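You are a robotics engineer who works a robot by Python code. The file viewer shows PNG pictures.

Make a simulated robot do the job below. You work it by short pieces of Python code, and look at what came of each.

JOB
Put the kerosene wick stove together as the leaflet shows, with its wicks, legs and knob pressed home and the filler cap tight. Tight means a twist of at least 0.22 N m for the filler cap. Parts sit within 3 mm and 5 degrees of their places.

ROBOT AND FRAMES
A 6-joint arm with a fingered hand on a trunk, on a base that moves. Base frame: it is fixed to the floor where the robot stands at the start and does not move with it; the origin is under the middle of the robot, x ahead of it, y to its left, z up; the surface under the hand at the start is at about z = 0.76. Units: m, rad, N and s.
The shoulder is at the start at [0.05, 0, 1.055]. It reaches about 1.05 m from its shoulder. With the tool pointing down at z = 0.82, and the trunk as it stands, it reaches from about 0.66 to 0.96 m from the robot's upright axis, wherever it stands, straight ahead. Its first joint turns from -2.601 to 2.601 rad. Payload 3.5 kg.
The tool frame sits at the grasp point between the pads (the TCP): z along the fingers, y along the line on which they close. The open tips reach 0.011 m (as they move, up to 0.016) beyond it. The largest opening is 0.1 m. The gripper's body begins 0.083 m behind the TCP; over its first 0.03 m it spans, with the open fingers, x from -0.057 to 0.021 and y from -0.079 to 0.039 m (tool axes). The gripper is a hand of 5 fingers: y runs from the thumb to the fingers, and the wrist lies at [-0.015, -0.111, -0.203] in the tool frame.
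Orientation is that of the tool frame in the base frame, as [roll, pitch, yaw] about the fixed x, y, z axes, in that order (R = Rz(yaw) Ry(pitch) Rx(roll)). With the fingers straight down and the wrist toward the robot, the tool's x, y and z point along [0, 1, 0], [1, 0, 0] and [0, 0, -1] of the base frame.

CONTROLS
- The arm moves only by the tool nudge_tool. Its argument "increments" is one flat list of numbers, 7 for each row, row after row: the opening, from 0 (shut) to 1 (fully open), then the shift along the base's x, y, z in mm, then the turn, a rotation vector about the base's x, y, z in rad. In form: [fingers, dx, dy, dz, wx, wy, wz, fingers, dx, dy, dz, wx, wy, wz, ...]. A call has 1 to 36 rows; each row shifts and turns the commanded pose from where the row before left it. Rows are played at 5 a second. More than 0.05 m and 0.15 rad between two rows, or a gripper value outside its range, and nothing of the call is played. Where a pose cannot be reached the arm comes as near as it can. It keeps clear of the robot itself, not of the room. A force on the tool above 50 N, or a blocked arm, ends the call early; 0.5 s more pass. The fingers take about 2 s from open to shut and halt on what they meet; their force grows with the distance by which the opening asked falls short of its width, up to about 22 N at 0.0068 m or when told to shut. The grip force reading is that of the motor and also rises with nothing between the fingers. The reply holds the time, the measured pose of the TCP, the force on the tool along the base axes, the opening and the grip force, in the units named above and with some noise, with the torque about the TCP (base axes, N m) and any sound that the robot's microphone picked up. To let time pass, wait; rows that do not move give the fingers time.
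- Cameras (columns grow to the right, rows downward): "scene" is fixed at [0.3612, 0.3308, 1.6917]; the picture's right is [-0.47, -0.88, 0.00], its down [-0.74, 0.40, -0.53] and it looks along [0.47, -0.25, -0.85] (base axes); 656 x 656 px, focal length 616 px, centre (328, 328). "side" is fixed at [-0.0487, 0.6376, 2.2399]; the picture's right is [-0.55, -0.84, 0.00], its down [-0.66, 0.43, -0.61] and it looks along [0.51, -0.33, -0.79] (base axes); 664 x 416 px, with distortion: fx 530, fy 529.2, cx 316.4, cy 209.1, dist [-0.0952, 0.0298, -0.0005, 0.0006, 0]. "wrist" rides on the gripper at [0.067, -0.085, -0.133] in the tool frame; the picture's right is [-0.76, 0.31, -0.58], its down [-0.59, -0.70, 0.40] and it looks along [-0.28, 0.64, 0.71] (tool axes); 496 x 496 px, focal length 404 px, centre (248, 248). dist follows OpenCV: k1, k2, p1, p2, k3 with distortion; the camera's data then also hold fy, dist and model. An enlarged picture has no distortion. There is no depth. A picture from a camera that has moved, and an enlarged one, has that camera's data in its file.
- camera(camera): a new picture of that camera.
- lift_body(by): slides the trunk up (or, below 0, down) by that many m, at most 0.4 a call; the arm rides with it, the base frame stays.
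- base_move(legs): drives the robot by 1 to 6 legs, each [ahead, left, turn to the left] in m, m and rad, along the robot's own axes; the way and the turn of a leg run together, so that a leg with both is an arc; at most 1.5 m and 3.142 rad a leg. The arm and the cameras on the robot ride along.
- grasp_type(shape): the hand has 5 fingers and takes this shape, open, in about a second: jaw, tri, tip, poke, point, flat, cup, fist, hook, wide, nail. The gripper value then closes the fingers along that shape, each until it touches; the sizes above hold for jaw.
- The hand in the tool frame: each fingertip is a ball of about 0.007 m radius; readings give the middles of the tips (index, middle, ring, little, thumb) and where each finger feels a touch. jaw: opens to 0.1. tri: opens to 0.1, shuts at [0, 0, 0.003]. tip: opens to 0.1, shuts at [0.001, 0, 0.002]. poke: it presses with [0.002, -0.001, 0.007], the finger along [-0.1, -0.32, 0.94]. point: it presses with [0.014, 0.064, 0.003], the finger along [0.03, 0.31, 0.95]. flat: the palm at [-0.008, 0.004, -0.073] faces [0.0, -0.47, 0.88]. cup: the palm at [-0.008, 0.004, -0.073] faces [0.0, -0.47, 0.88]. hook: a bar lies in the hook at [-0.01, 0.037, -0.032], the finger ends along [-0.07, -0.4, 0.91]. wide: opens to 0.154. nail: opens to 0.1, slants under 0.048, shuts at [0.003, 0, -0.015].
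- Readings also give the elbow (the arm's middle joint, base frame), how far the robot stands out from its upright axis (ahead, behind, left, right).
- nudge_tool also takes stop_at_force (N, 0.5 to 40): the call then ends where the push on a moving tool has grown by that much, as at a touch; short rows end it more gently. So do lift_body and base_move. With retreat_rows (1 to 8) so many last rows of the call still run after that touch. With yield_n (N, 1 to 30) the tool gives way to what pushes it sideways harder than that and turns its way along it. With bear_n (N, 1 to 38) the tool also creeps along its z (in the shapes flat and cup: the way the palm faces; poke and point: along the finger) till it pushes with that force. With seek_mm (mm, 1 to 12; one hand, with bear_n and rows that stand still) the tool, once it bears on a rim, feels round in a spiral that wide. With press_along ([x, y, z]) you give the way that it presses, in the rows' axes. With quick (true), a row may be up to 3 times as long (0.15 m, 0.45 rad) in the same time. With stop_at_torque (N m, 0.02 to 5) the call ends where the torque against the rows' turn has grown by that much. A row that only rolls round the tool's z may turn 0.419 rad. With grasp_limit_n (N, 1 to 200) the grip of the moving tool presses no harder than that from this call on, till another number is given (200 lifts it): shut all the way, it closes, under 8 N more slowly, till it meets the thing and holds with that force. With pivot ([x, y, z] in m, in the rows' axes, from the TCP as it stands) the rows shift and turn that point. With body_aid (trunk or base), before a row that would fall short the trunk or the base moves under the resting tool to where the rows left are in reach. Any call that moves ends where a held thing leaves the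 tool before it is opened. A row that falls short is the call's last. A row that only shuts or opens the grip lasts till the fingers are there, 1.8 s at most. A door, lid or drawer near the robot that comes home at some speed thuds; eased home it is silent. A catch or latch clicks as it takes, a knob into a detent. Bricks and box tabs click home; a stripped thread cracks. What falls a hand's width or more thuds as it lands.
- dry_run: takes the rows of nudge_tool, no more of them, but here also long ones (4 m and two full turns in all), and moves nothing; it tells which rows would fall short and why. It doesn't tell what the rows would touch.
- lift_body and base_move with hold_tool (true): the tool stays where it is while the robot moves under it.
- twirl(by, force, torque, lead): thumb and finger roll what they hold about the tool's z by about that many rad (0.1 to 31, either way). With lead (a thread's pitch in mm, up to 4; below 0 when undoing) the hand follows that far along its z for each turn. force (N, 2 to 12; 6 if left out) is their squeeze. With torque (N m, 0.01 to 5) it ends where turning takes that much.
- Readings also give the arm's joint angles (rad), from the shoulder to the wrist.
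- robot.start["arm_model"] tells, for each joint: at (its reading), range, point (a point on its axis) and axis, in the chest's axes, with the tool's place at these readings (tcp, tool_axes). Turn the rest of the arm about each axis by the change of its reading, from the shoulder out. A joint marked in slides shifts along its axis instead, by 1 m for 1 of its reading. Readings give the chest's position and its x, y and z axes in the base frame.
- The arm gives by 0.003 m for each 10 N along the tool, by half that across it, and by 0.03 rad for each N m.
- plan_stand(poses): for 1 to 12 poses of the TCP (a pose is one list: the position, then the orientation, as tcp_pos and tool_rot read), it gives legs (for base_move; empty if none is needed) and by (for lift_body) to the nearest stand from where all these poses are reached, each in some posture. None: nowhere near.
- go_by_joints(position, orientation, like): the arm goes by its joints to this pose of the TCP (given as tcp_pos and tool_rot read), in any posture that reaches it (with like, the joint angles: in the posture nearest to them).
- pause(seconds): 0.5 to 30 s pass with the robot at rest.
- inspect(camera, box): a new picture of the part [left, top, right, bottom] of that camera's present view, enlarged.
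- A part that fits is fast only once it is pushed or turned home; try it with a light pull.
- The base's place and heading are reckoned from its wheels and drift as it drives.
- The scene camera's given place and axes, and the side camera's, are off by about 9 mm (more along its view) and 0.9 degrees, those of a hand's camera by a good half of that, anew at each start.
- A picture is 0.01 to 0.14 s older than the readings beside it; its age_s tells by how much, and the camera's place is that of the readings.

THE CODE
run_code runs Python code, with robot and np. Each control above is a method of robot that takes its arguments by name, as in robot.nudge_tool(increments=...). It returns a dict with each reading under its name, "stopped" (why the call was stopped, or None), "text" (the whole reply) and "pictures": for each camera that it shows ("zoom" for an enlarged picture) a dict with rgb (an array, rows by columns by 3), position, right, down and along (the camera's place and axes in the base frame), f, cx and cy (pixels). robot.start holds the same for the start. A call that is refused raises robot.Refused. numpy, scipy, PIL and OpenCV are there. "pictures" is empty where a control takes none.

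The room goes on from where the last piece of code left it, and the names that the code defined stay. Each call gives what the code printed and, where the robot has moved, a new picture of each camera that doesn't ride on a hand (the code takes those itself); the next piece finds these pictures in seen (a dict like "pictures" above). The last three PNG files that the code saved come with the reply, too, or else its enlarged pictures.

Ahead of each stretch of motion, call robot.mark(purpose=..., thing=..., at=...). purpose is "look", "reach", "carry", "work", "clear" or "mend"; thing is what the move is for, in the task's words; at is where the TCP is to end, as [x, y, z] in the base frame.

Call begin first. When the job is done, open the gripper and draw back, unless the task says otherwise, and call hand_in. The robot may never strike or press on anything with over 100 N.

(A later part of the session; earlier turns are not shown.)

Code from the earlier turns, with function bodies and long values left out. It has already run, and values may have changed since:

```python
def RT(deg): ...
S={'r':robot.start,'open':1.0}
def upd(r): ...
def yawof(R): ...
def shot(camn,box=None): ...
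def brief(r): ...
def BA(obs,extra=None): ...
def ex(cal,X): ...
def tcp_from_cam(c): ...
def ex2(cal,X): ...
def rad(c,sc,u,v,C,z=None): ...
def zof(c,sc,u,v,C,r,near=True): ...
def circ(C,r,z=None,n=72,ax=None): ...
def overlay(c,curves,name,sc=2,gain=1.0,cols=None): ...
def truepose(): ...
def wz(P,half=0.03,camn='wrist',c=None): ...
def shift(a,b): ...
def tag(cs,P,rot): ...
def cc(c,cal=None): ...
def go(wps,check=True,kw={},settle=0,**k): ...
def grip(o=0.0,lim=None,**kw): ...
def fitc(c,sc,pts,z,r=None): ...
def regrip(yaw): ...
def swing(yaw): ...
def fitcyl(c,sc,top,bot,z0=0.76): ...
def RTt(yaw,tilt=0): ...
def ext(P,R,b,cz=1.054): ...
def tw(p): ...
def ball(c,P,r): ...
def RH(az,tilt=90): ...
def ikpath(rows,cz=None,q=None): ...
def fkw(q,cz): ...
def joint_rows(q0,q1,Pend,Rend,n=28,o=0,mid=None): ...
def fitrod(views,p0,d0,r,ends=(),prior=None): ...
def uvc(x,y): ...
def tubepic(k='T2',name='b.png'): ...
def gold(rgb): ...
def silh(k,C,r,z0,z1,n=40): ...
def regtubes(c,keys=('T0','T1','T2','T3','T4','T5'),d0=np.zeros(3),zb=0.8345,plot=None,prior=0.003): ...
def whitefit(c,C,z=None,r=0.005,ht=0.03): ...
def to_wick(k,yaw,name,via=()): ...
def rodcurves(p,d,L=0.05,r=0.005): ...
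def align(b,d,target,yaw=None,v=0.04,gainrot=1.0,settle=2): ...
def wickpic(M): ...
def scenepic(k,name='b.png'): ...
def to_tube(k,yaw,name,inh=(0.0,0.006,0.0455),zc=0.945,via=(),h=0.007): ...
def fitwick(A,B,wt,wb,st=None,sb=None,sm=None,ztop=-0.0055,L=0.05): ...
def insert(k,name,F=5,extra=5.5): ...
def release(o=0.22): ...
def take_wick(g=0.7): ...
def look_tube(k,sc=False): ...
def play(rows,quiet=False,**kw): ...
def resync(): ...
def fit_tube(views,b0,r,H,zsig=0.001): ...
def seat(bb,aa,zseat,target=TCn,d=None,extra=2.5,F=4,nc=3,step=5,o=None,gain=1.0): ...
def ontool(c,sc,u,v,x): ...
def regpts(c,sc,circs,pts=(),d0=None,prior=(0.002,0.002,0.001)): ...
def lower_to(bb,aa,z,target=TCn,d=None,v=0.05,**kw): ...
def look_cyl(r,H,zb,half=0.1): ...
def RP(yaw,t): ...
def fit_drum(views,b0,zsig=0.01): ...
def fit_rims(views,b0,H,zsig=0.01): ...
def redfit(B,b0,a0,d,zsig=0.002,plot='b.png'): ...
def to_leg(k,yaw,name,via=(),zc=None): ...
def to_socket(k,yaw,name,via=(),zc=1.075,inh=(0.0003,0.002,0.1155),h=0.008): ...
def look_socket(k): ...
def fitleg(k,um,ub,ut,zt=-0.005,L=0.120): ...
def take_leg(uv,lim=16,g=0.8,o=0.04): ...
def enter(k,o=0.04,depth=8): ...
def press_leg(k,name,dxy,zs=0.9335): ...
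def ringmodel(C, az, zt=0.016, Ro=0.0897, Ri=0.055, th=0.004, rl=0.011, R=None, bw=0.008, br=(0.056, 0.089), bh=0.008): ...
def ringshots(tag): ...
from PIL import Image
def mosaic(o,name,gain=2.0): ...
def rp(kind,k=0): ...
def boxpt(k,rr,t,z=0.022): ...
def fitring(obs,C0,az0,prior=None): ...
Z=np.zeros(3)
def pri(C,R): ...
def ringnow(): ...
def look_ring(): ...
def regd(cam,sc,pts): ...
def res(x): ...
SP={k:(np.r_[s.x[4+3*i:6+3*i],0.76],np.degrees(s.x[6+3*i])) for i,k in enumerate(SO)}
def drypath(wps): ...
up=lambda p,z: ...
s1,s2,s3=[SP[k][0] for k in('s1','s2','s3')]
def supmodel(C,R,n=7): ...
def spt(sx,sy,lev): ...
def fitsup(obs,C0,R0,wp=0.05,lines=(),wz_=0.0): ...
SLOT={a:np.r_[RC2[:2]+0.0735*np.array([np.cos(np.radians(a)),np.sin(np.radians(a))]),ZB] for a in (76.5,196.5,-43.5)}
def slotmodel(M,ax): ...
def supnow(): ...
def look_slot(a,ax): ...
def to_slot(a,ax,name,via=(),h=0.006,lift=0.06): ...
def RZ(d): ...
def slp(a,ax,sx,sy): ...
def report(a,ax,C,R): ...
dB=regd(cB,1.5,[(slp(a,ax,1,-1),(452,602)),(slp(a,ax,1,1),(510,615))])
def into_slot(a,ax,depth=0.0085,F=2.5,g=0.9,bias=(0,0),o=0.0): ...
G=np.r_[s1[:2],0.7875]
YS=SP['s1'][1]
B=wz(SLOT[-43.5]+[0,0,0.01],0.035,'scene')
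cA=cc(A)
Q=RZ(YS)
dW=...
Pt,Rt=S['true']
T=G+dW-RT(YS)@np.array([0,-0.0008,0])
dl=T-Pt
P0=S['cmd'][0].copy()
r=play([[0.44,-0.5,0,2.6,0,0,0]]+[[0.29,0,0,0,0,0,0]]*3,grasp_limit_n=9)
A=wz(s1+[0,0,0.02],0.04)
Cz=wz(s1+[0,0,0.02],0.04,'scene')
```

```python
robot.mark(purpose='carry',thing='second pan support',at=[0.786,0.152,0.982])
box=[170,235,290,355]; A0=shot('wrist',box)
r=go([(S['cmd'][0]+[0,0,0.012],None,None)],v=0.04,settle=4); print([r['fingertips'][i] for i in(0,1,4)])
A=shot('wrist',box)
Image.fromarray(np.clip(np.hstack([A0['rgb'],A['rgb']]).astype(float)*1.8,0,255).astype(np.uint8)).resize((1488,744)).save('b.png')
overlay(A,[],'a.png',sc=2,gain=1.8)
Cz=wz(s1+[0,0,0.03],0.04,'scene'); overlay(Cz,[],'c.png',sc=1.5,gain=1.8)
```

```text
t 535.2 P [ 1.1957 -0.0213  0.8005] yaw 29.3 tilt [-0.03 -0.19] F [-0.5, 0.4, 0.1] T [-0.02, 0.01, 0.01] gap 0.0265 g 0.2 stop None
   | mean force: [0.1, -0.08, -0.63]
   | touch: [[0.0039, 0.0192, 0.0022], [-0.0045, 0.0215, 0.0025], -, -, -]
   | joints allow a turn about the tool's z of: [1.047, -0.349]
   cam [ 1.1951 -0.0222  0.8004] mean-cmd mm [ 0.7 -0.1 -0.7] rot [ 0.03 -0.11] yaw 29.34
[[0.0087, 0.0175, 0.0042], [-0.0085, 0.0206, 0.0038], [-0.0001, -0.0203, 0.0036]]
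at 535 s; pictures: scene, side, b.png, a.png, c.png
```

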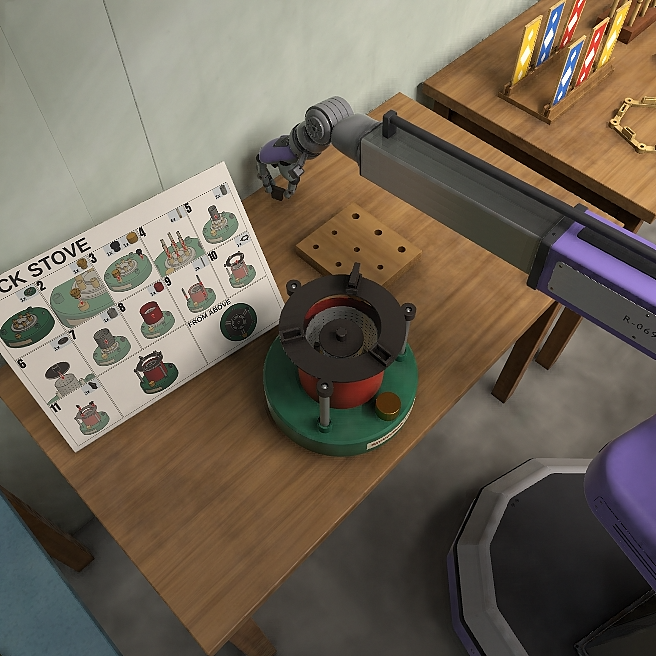

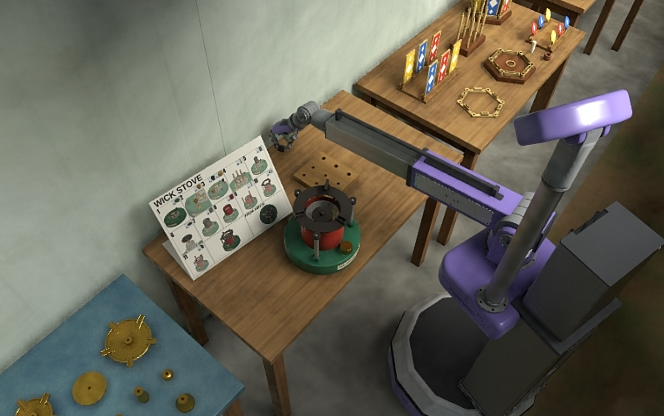

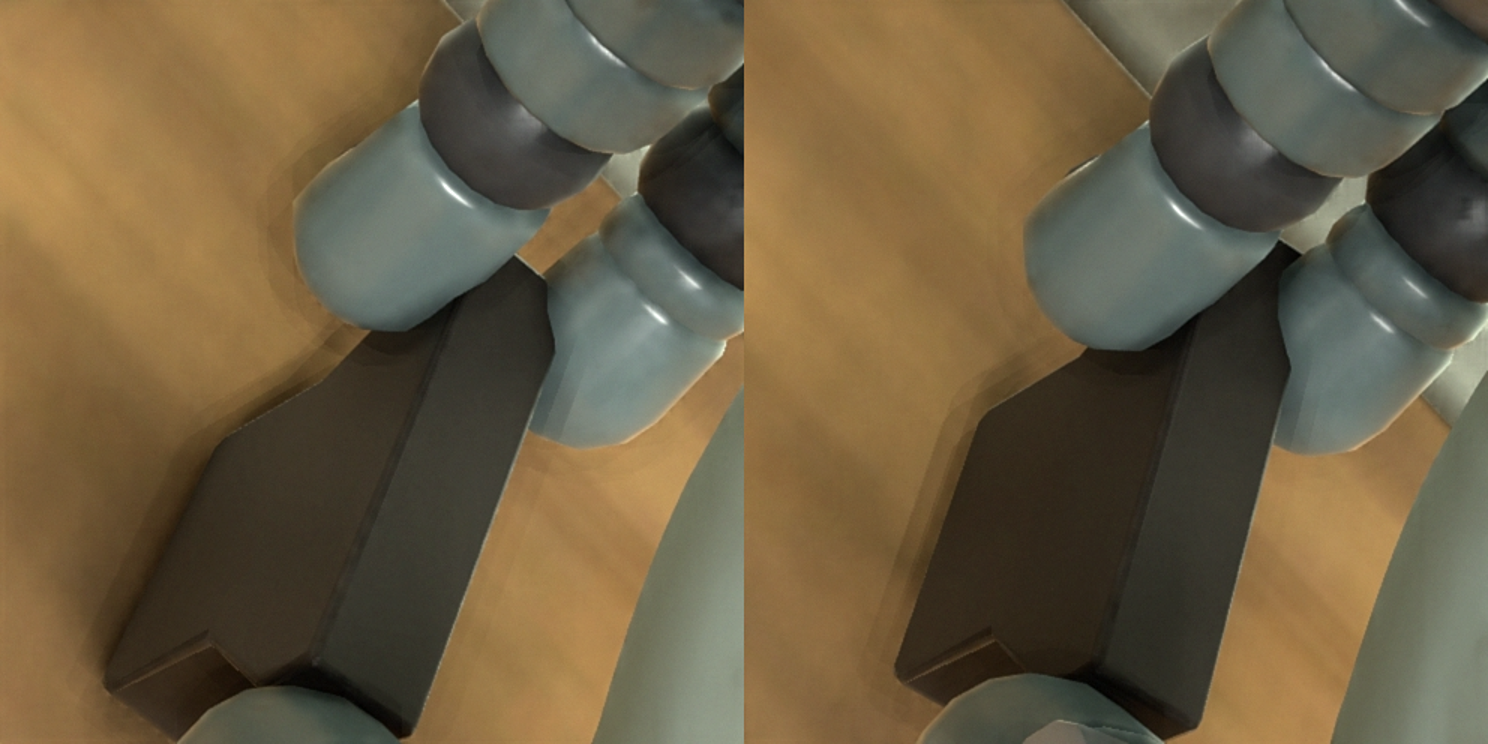

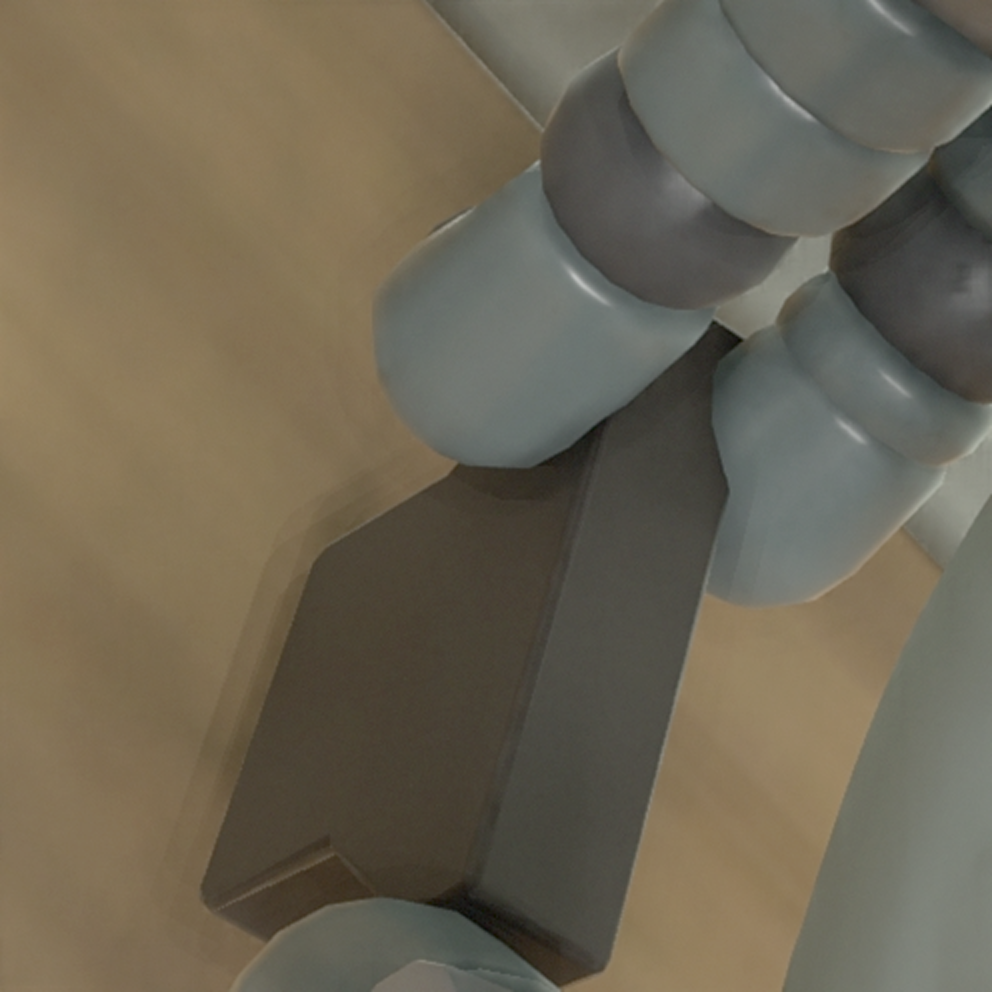

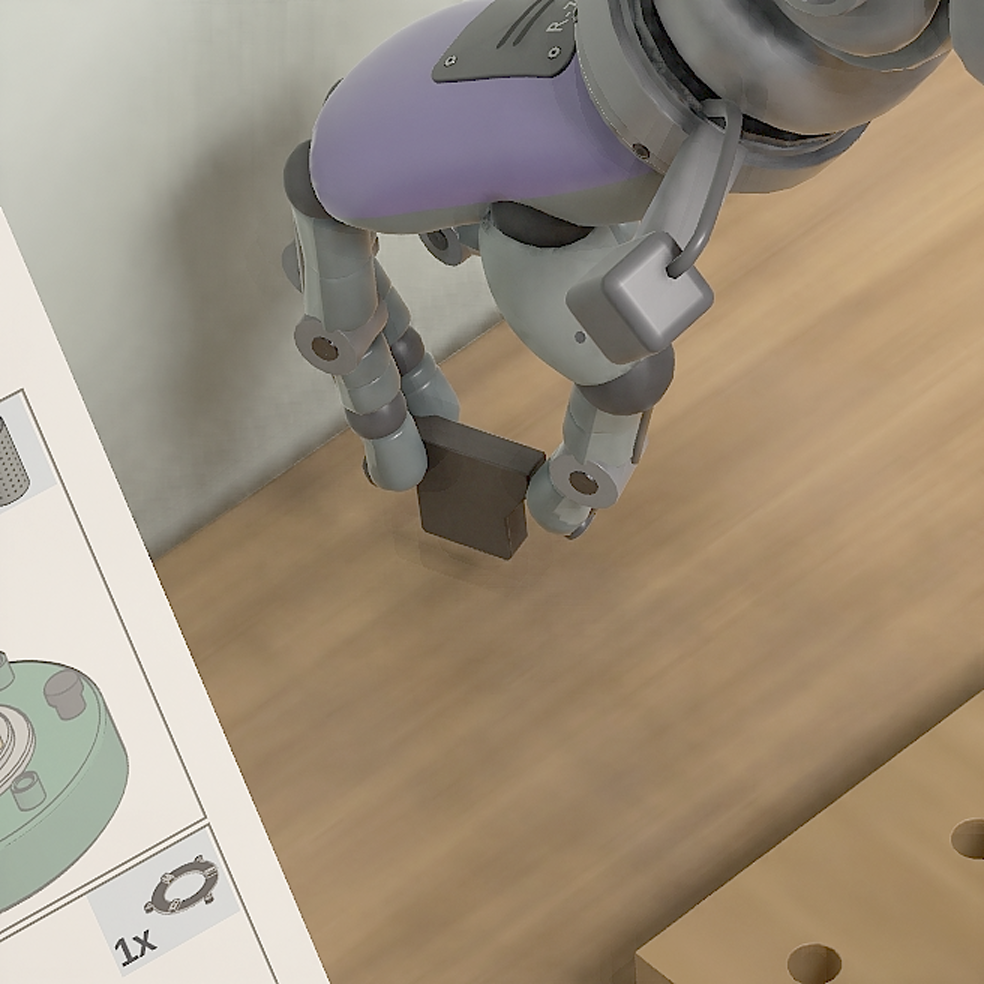

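```python
cA,cC=cc(A),cc(Cz); Pt,Rt=S['true']
obs=[(cA,2,spt(-1,1,'t'),(470,893),dW),(cA,2,spt(-1,-1,'t'),(608,966),dW),(cA,2,spt(-1,1,'b'),(204,893),dW),(cA,2,spt(-1,1,'n'),(331,845),dW),(cA,2,spt(1,1,'b'),(319,552),dW),
     (cC,1.5,spt(-1,1,'b'),(510,559),Z),(cC,1.5,spt(-1,-1,'b'),(527,538),Z),(cC,1.5,spt(1,1,'b'),(423,528),Z),(cC,1.5,spt(-1,1,'t'),(527,478),Z),(cC,1.5,spt(-1,-1,'t'),(546,453),Z)]
lines=[(cA,2,spt(1,1,'t'),spt(-1,1,'t'),(592,440),dW),(cA,2,spt(1,-1,'t'),spt(-1,-1,'t'),(711,560),dW),(cA,2,spt(1,1,'t'),spt(1,-1,'t'),(728,331),dW)]
C,R=fitsup(obs,s1+RZ(YS)@np.array([0.005,0,0.012]),RZ(YS),lines=lines,wz_=0.5)
overlay(A,supmodel(C+dW,R),'a.png',sc=2,gain=1.8); overlay(Cz,supmodel(C,R),'c.png',sc=1.5,gain=1.8)
HC,HR_=Rt.T@(C+dW-Pt),Rt.T@R; print(HC,HR_)
for a_,ax_ in ((76.5,76.5),(196.5,16.5)):
    Rw=RZ(ax_)@HR_.T; T=SLOT[a_]+[0,0,0.006]-Rw@HC; print(T,yawof(Rw),Rw[:,2])
    print(drypath([(S['cmd'][0]+[-0.03,0,0.08],YS),([1.0,-0.04,1.0],40),([0.87,0.06,1.04],Rw),(T+[0,0,0.04],Rw),(T-[0,0,0.015],Rw)]))
```

```text
C [ 1.1986 -0.0191  0.7726] axis 34.9 up [ 0.029 -0.007  1.   ] res [ 0.19 -0.13 -0.16 -0.14  0.21  0.26  0.11 -0.11  0.34 -0.28  0.09  0.21 -0.12  0.02  0.31  0.5   0.41 -0.16 -0.18  0.51  0.41 -0.35  0.27]
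[-0.0003  0.0053  0.0272] [[ 0.0967  0.9951 -0.0206]
 [ 0.9951 -0.0962  0.0242]
 [ 0.0221 -0.0228 -0.9995]]
[0.7827 0.1465 0.9948] 70.97710617714758 [ 0.0273  0.0162 -0.9995]
every row is in reach
[0.6918 0.0592 0.9948] 10.97710617714759 [ 0.0277 -0.0156 -0.9995]
would fall short: row 4, 5 (row 4: joint 3 at its end (1 is at the shoulder); short by 0.055 m and 0.0 rad; the last pose is in reach with the trunk moved by -0.15 m; with body_aid the robot looks for a place from which the rows are in reach)
at 535 s; pictures: scene, side, a.png, c.png
```

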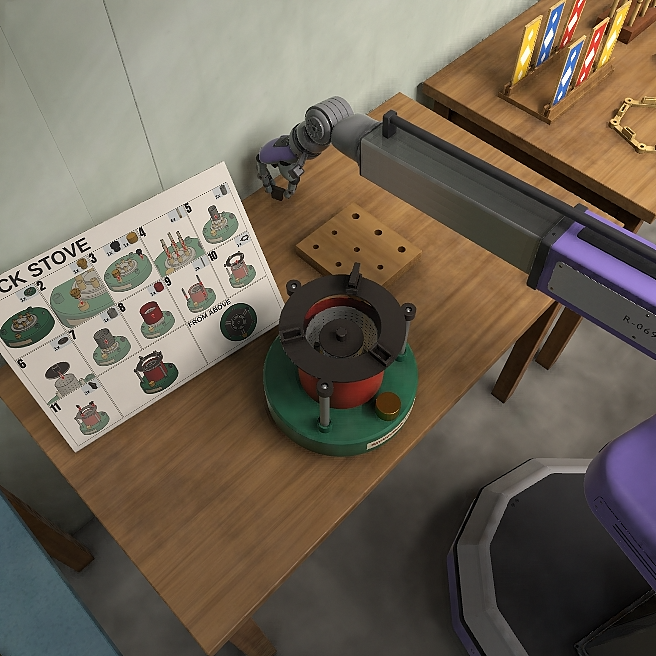

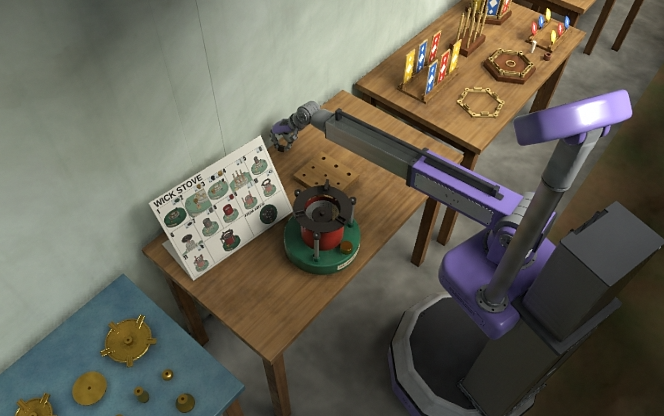

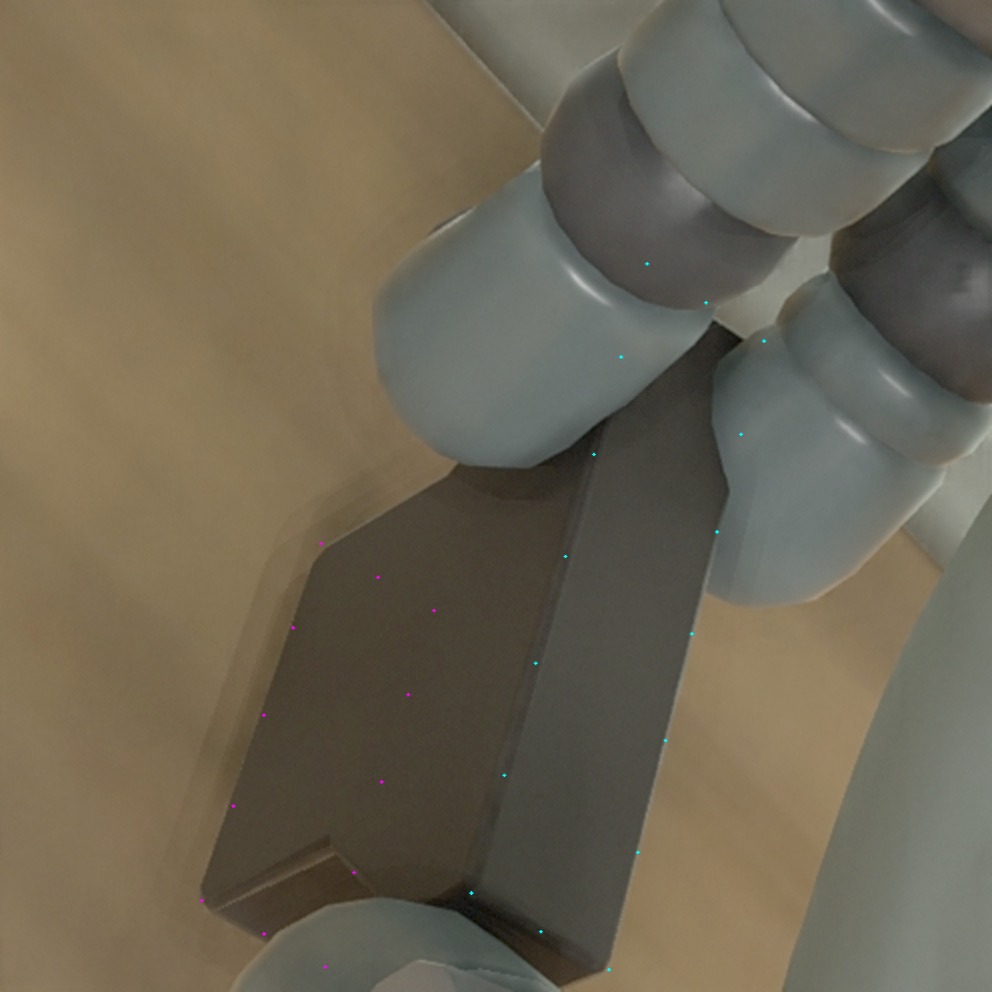

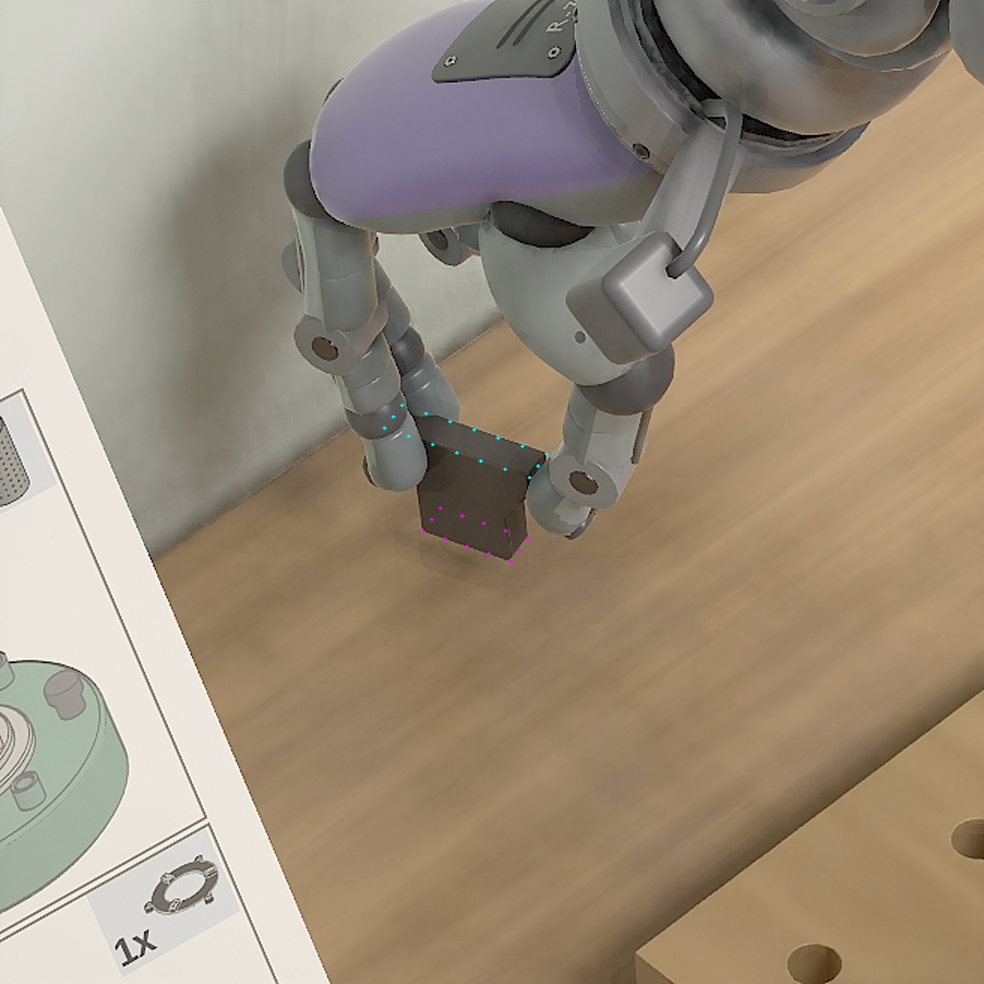

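```python
DT2=np.array([0.0,0.0005,0.0005])
a,ax=76.5,76.5
Rw=RZ(ax)@HR_.T; T=SLOT[a]+DT2+[0,0,0.006]-Rw@HC; S['R']=Rw; P0=S['cmd'][0].copy()
r=go([(P0+[-0.012,-0.004,0.06],None,None),(np.array([1.02,-0.035,0.99]),RT(38),None),(np.array([0.89,0.06,1.04]),Rw,None),(T+[0,0,0.04],Rw,None),(T,Rw,None)],v=0.16,acc=0.25,settle=2,blend=0.04); print([r['fingertips'][i] for i in(0,1,4)])
A,B=look_slot(a,ax)
```

```text
t 535.9 P [ 1.1958 -0.0214  0.8005] yaw 29.3 tilt [-0.03 -0.19] F [0.3, -0.1, -0.1] T [0.01, -0.01, -0.03] gap 0.0292 g 0.0 stop stopped in row 2: the held thing left the tool; the commanded pose is now the measured one
   | touch: [[0.0043, 0.0228, 0.0025], [-0.005, 0.0257, 0.0024], -, -, -]
   | joints allow a turn about the tool's z of: [1.047, -0.349]
   | stopped in row 2: the held thing left the tool; the commanded pose is now the measured one
   cam [ 1.1952 -0.0223  0.8004] mean-cmd mm [ 412.8 -168.9 -194.9] rot [ 0.03 -0.11] yaw 29.34
[[0.0094, 0.0233, 0.0039], [-0.0089, 0.0227, 0.0039], [-0.0001, -0.0224, 0.0026]]
at 536 s; pictures: scene, side, a.png, b.png
```

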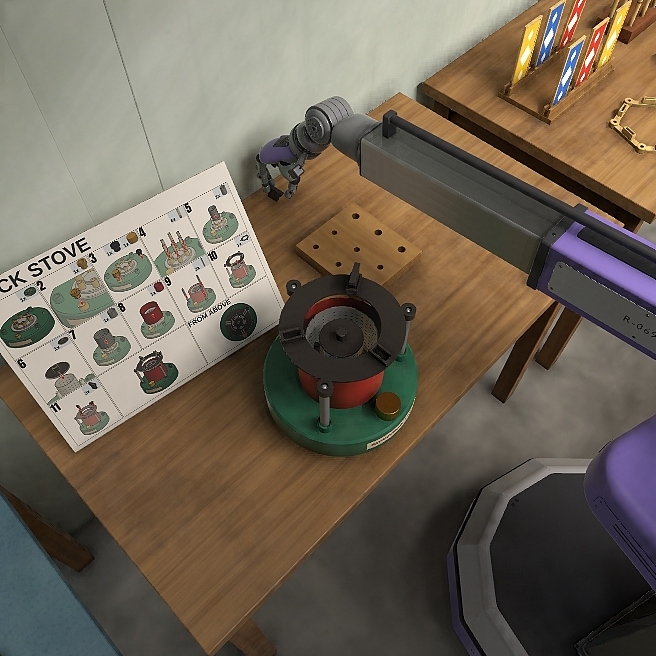

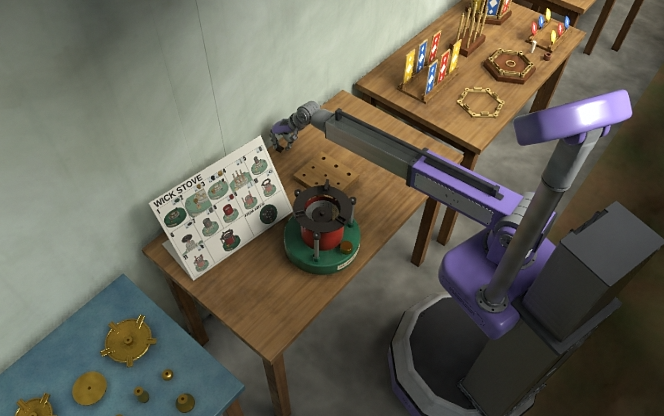

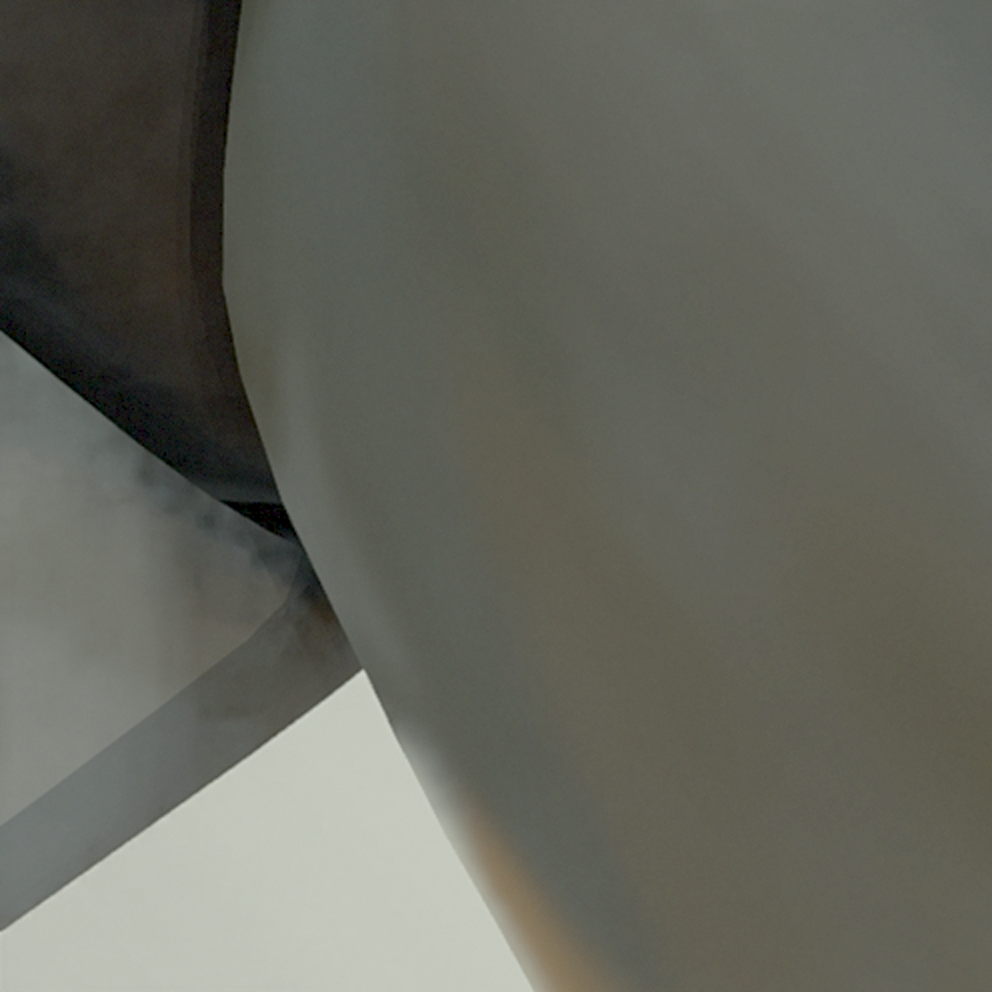

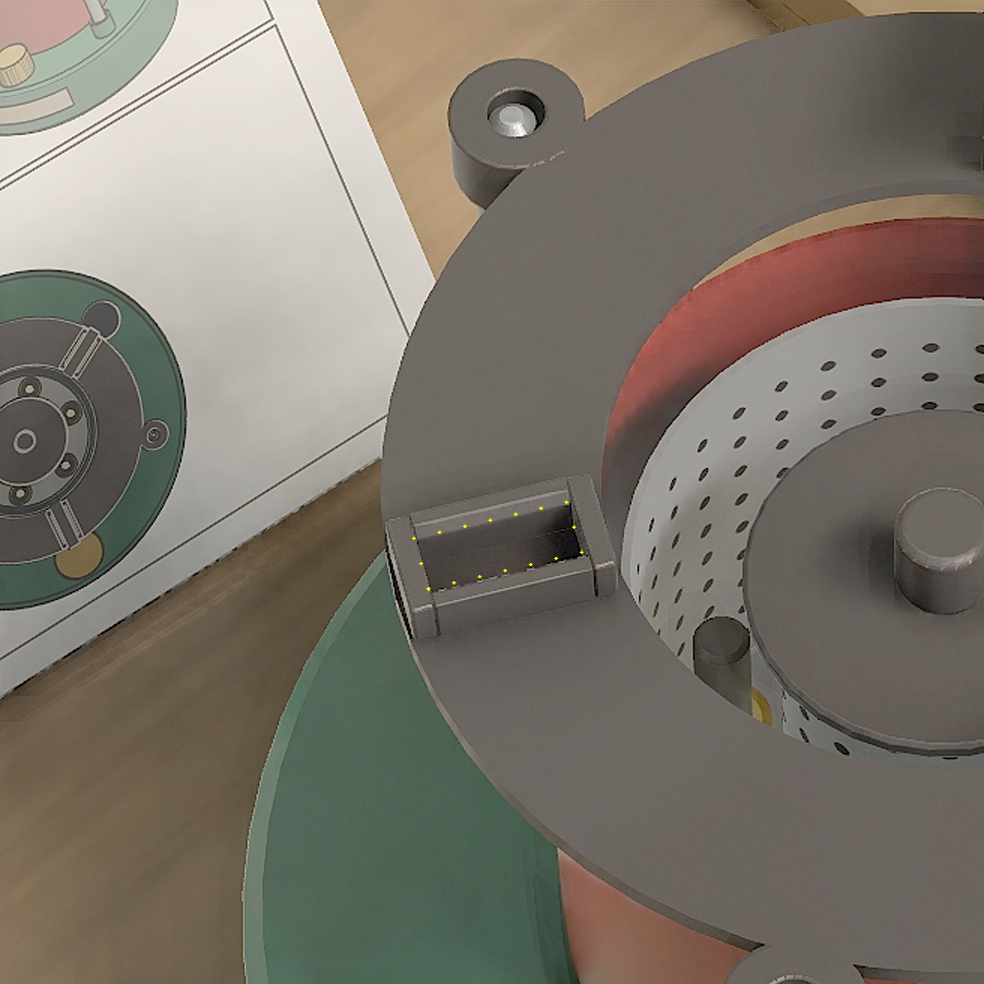

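```python
A1=shot('wrist',box); overlay(A1,supmodel(*supnow()),'a.png',sc=2,gain=1.8)
Cz=wz(s1+[0,0,0.03],0.04,'scene'); overlay(Cz,supmodel(C,R),'c.png',sc=1.5,gain=1.8); print(S['r']['text'])
```

```text
clock: 535.9
tcp_pos: [1.1958, -0.0214, 0.8005]
tool_rot: [3.139, 0.002, 2.082]
ft_force: [0.3, -0.1, -0.1]
wrist_torque: [0.01, -0.01, -0.03]
finger_gap: 0.0292
grasp_force: 0.0
shape: tri
fingertips: [[0.0094, 0.0233, 0.0039], [-0.0089, 0.0227, 0.0039], [-0.0234, -0.0159, -0.0412], [-0.0325, -0.0159, -0.0491], [-0.0001, -0.0224, 0.0026]]
touch: [[0.0043, 0.0228, 0.0025], [-0.005, 0.0257, 0.0024], -, -, -]
joint angles: [-0.297, 1.51, 0.0, 0.307, 0.168, -0.88, -0.279]
elbow: [1.0078, -0.1195, 1.0131]
joints allow a turn about the tool's z of: [1.047, -0.349]
trunk travel left (down, up): [-0.548, 0.162]
robot x, y, heading: [0.303, -0.3208, -0.003]
stands out: [0.951, 0.33, 0.337, 0.31]
chest position: [0.3042, -0.3176, 1.0529]
chest axes: [[1.0, -0.0008, -0.0013], [0.0008, 1.0, -0.0013], [0.0013, 0.0013, 1.0]]
stopped in row 2: the held thing left the tool; the commanded pose is now the measured one
at 536 s; pictures: a.png, c.png
```

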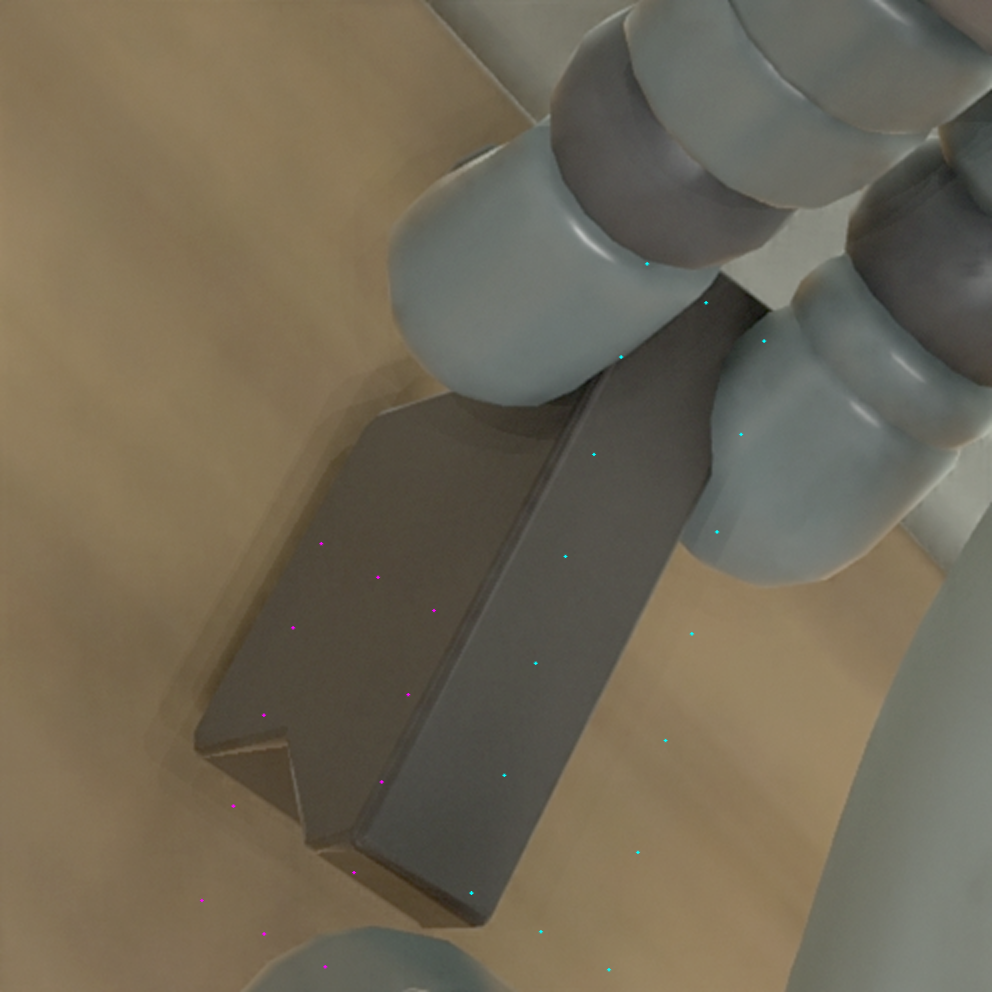

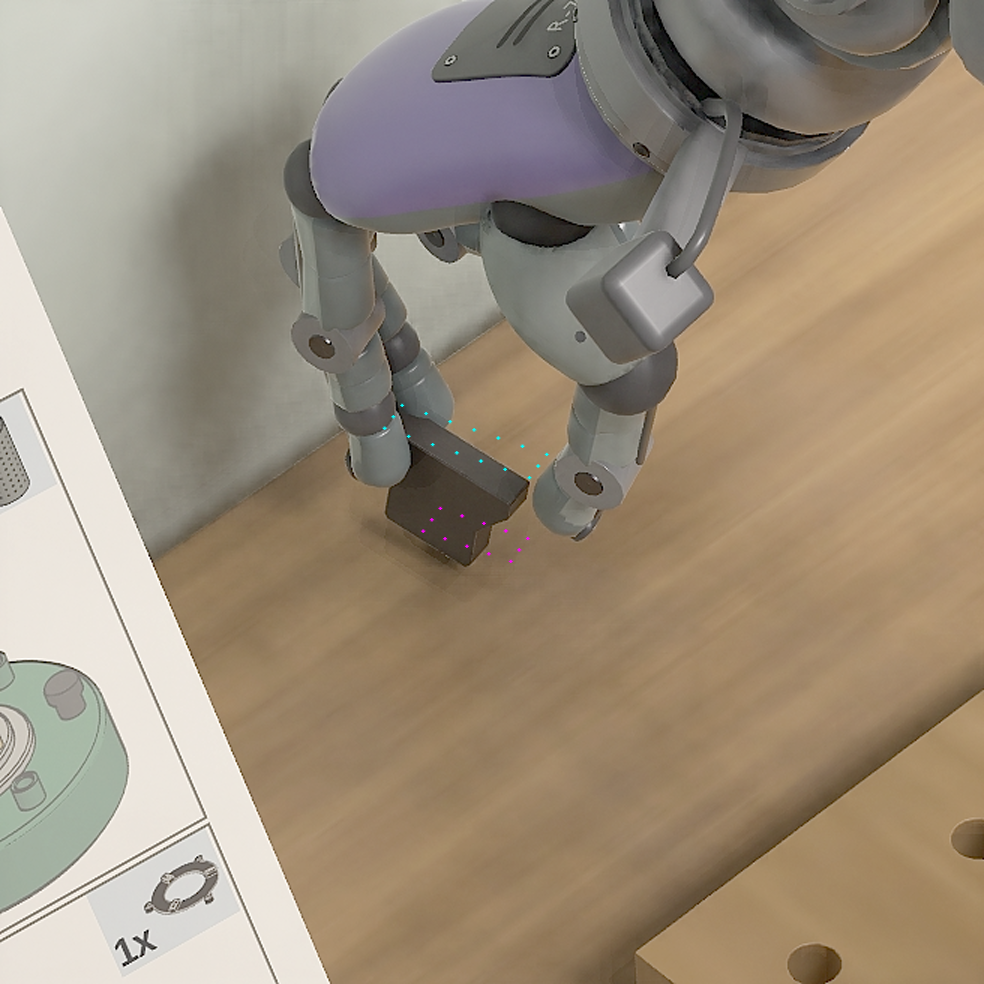

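```python
robot.mark(purpose='mend',thing='second pan support',at=[1.195,-0.022,0.788])
r=go([(S['cmd'][0]+[0,0,-0.0125],None,None)],v=0.03,acc=0.2)
A1=shot('wrist',box); overlay(A1,supmodel(*supnow()),'b.png',sc=2,gain=1.8)
r=play([[0.18,0,0,0,0,0,0]]*4,grasp_limit_n=2.5); print([r['fingertips'][i] for i in(0,1,4)])
A=shot('wrist',box); overlay(A,supmodel(*supnow()),'a.png',sc=2,gain=1.8)
Cz=wz(s1+[0,0,0.02],0.04,'scene'); overlay(Cz,supmodel(*SP['s1']),'c.png',sc=1.5,gain=1.8)
```

```text
t 536.9 P [ 1.1956 -0.0208  0.7901] yaw 29.3 tilt [-0.03 -0.19] F [0.0, 0.6, 2.1] T [0.0, -0.03, -0.02] gap 0.0292 g 0.1 stop None
   | touch: [[0.004, 0.0217, 0.0016], [-0.0053, 0.024, 0.0057], -, -, -]
   | joints allow a turn about the tool's z of: [1.047, -0.349]
   cam [ 1.1966 -0.0227  0.7902] mean-cmd mm [0.6 0.1 2.2] rot [ 0.02 -0.12] yaw 29.23
t 538.4 P [ 1.1957 -0.021   0.7896] yaw 29.3 tilt [-0.02  0.03] F [-0.9, 0.5, 1.5] T [-0.01, 0.03, 0.01] gap 0.021 g 3.0 stop None
   | mean force: [0.08, 0.25, 1.64]
   | touch: [[0.0041, 0.0166, 0.0019], [-0.0046, 0.0189, 0.0018], -, -, [-0.001, -0.0124, 0.0033]]
   | joints allow a turn about the tool's z of: [1.047, -0.349]
   cam [ 1.1967 -0.0229  0.7897] mean-cmd mm [ 0.5 -0.1  1. ] rot [-0.02 -0.04] yaw 29.22
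[[0.0087, 0.0166, 0.0036], [-0.0083, 0.0165, 0.0024], [-0.0001, -0.0189, 0.0034]]
at 538 s; pictures: scene, side, b.png, a.png, c.png
```

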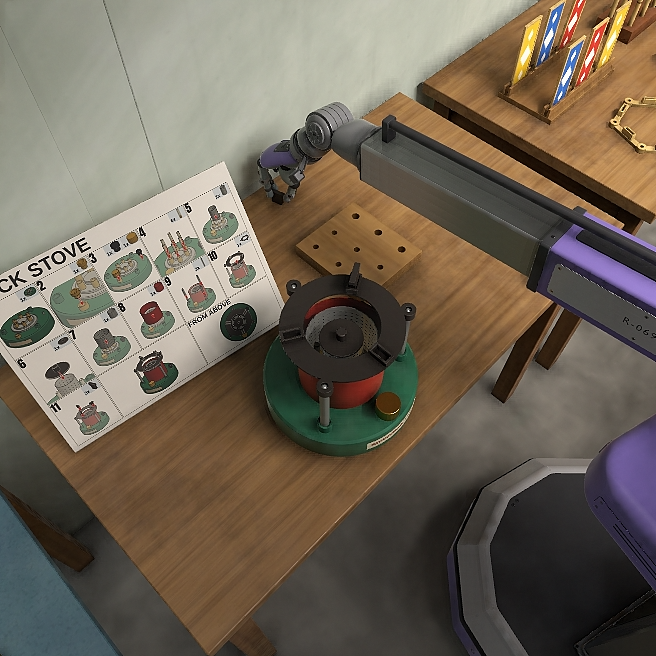

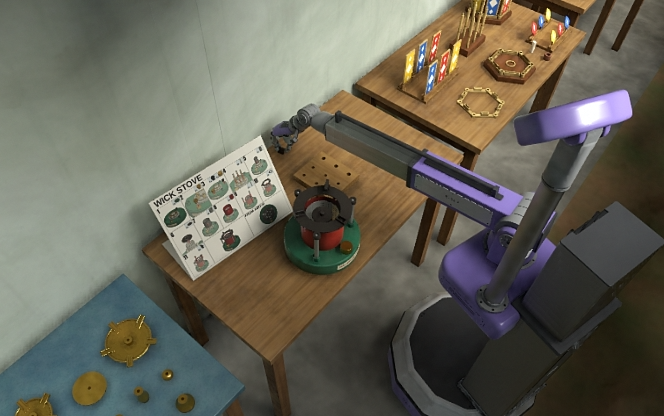

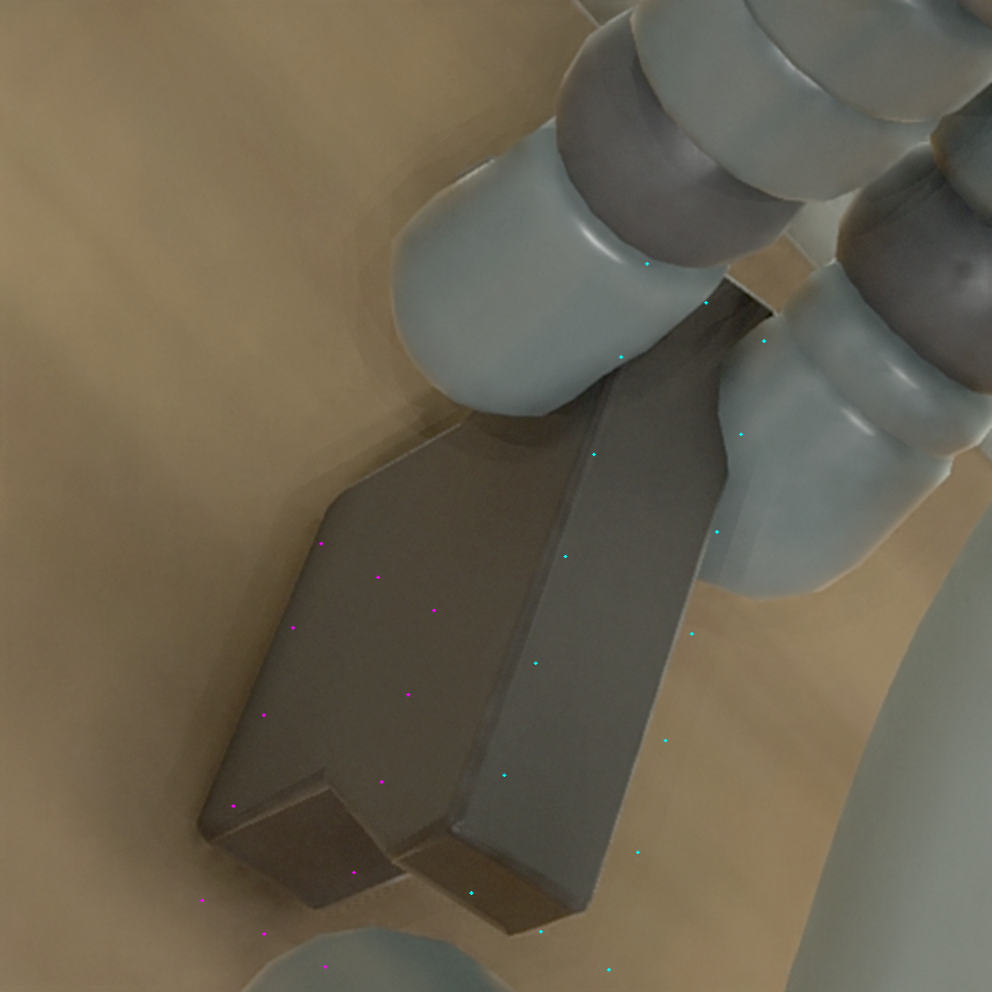

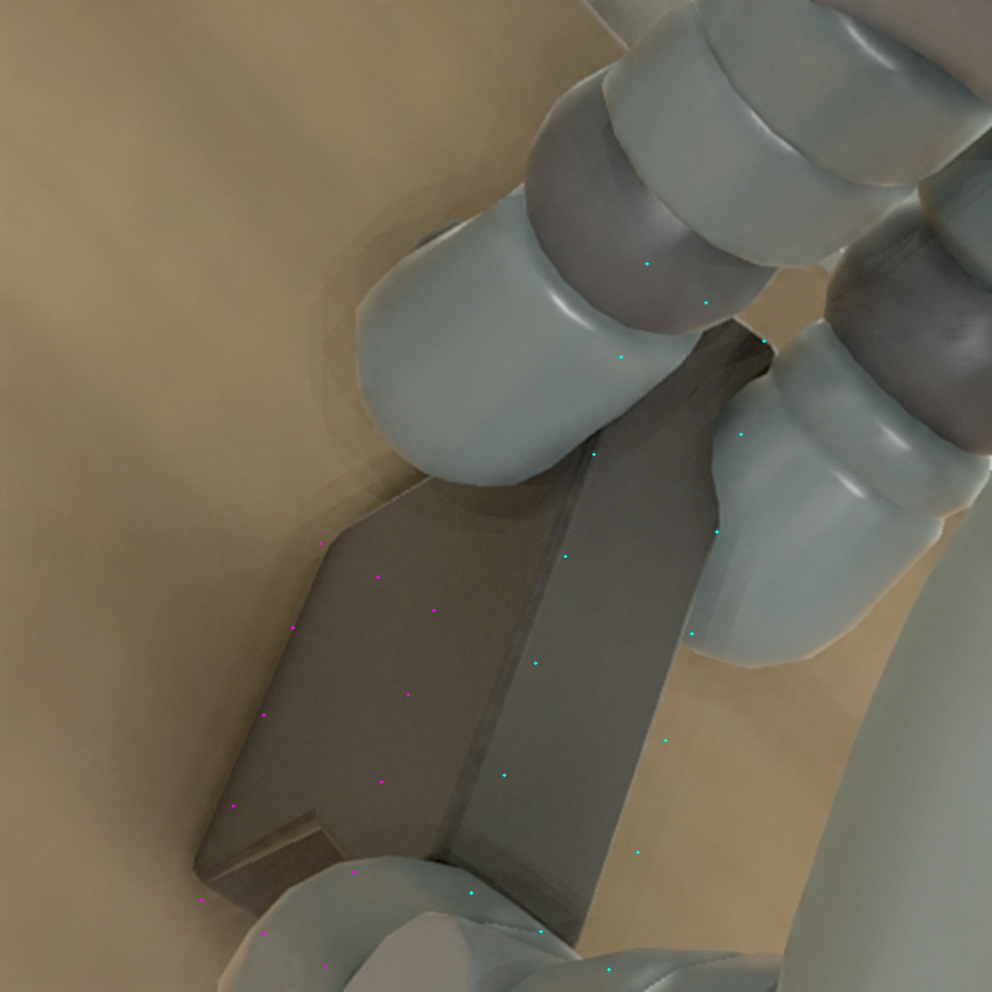

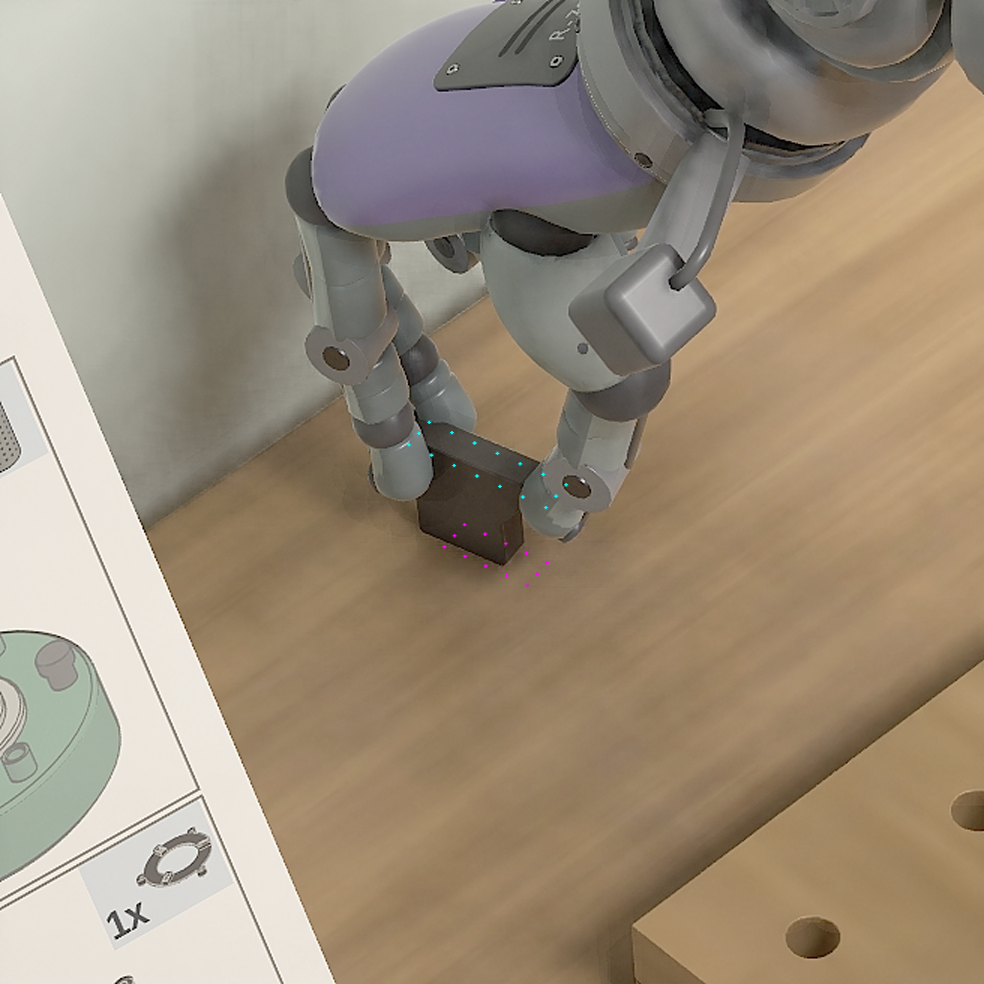

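```python
robot.mark(purpose='carry',thing='second pan support',at=[0.783,0.147,0.982])
A0=A
r=go([(S['cmd'][0]+[0,0,0.015],None,None)],v=0.04,settle=4); print([r['fingertips'][i] for i in(0,1,4)])
A=shot('wrist',box)
Image.fromarray(np.clip(np.hstack([A0['rgb'],A['rgb']]).astype(float)*1.8,0,255).astype(np.uint8)).resize((1488,744)).save('b.png')
overlay(A,[],'a.png',sc=2,gain=1.8)
Cz=wz(s1+[0,0,0.03],0.04,'scene'); overlay(Cz,[],'c.png',sc=1.5,gain=1.8)
```

```text
t 539.9 P [ 1.1959 -0.0213  0.805 ] yaw 29.3 tilt [ 0.02 -0.03] F [-0.1, -0.6, -0.5] T [-0.01, 0.04, 0.01] gap 0.0207 g 2.8 stop None
   | mean force: [-0.11, 0.25, -0.71]
   | touch: [[0.0041, 0.0174, 0.0029], [-0.0048, 0.0196, 0.0018], -, -, [0.0001, -0.0118, 0.0027]]
   | joints allow a turn about the tool's z of: [1.047, -0.349]
   cam [ 1.1957 -0.0221  0.8049] mean-cmd mm [0.1 0.1 1.4] rot [-0.05 -0.02] yaw 29.30
[[0.0087, 0.0166, 0.0036], [-0.0082, 0.0181, 0.0049], [-0.0003, -0.0176, 0.0029]]
at 540 s; pictures: scene, side, b.png, a.png, c.png
```

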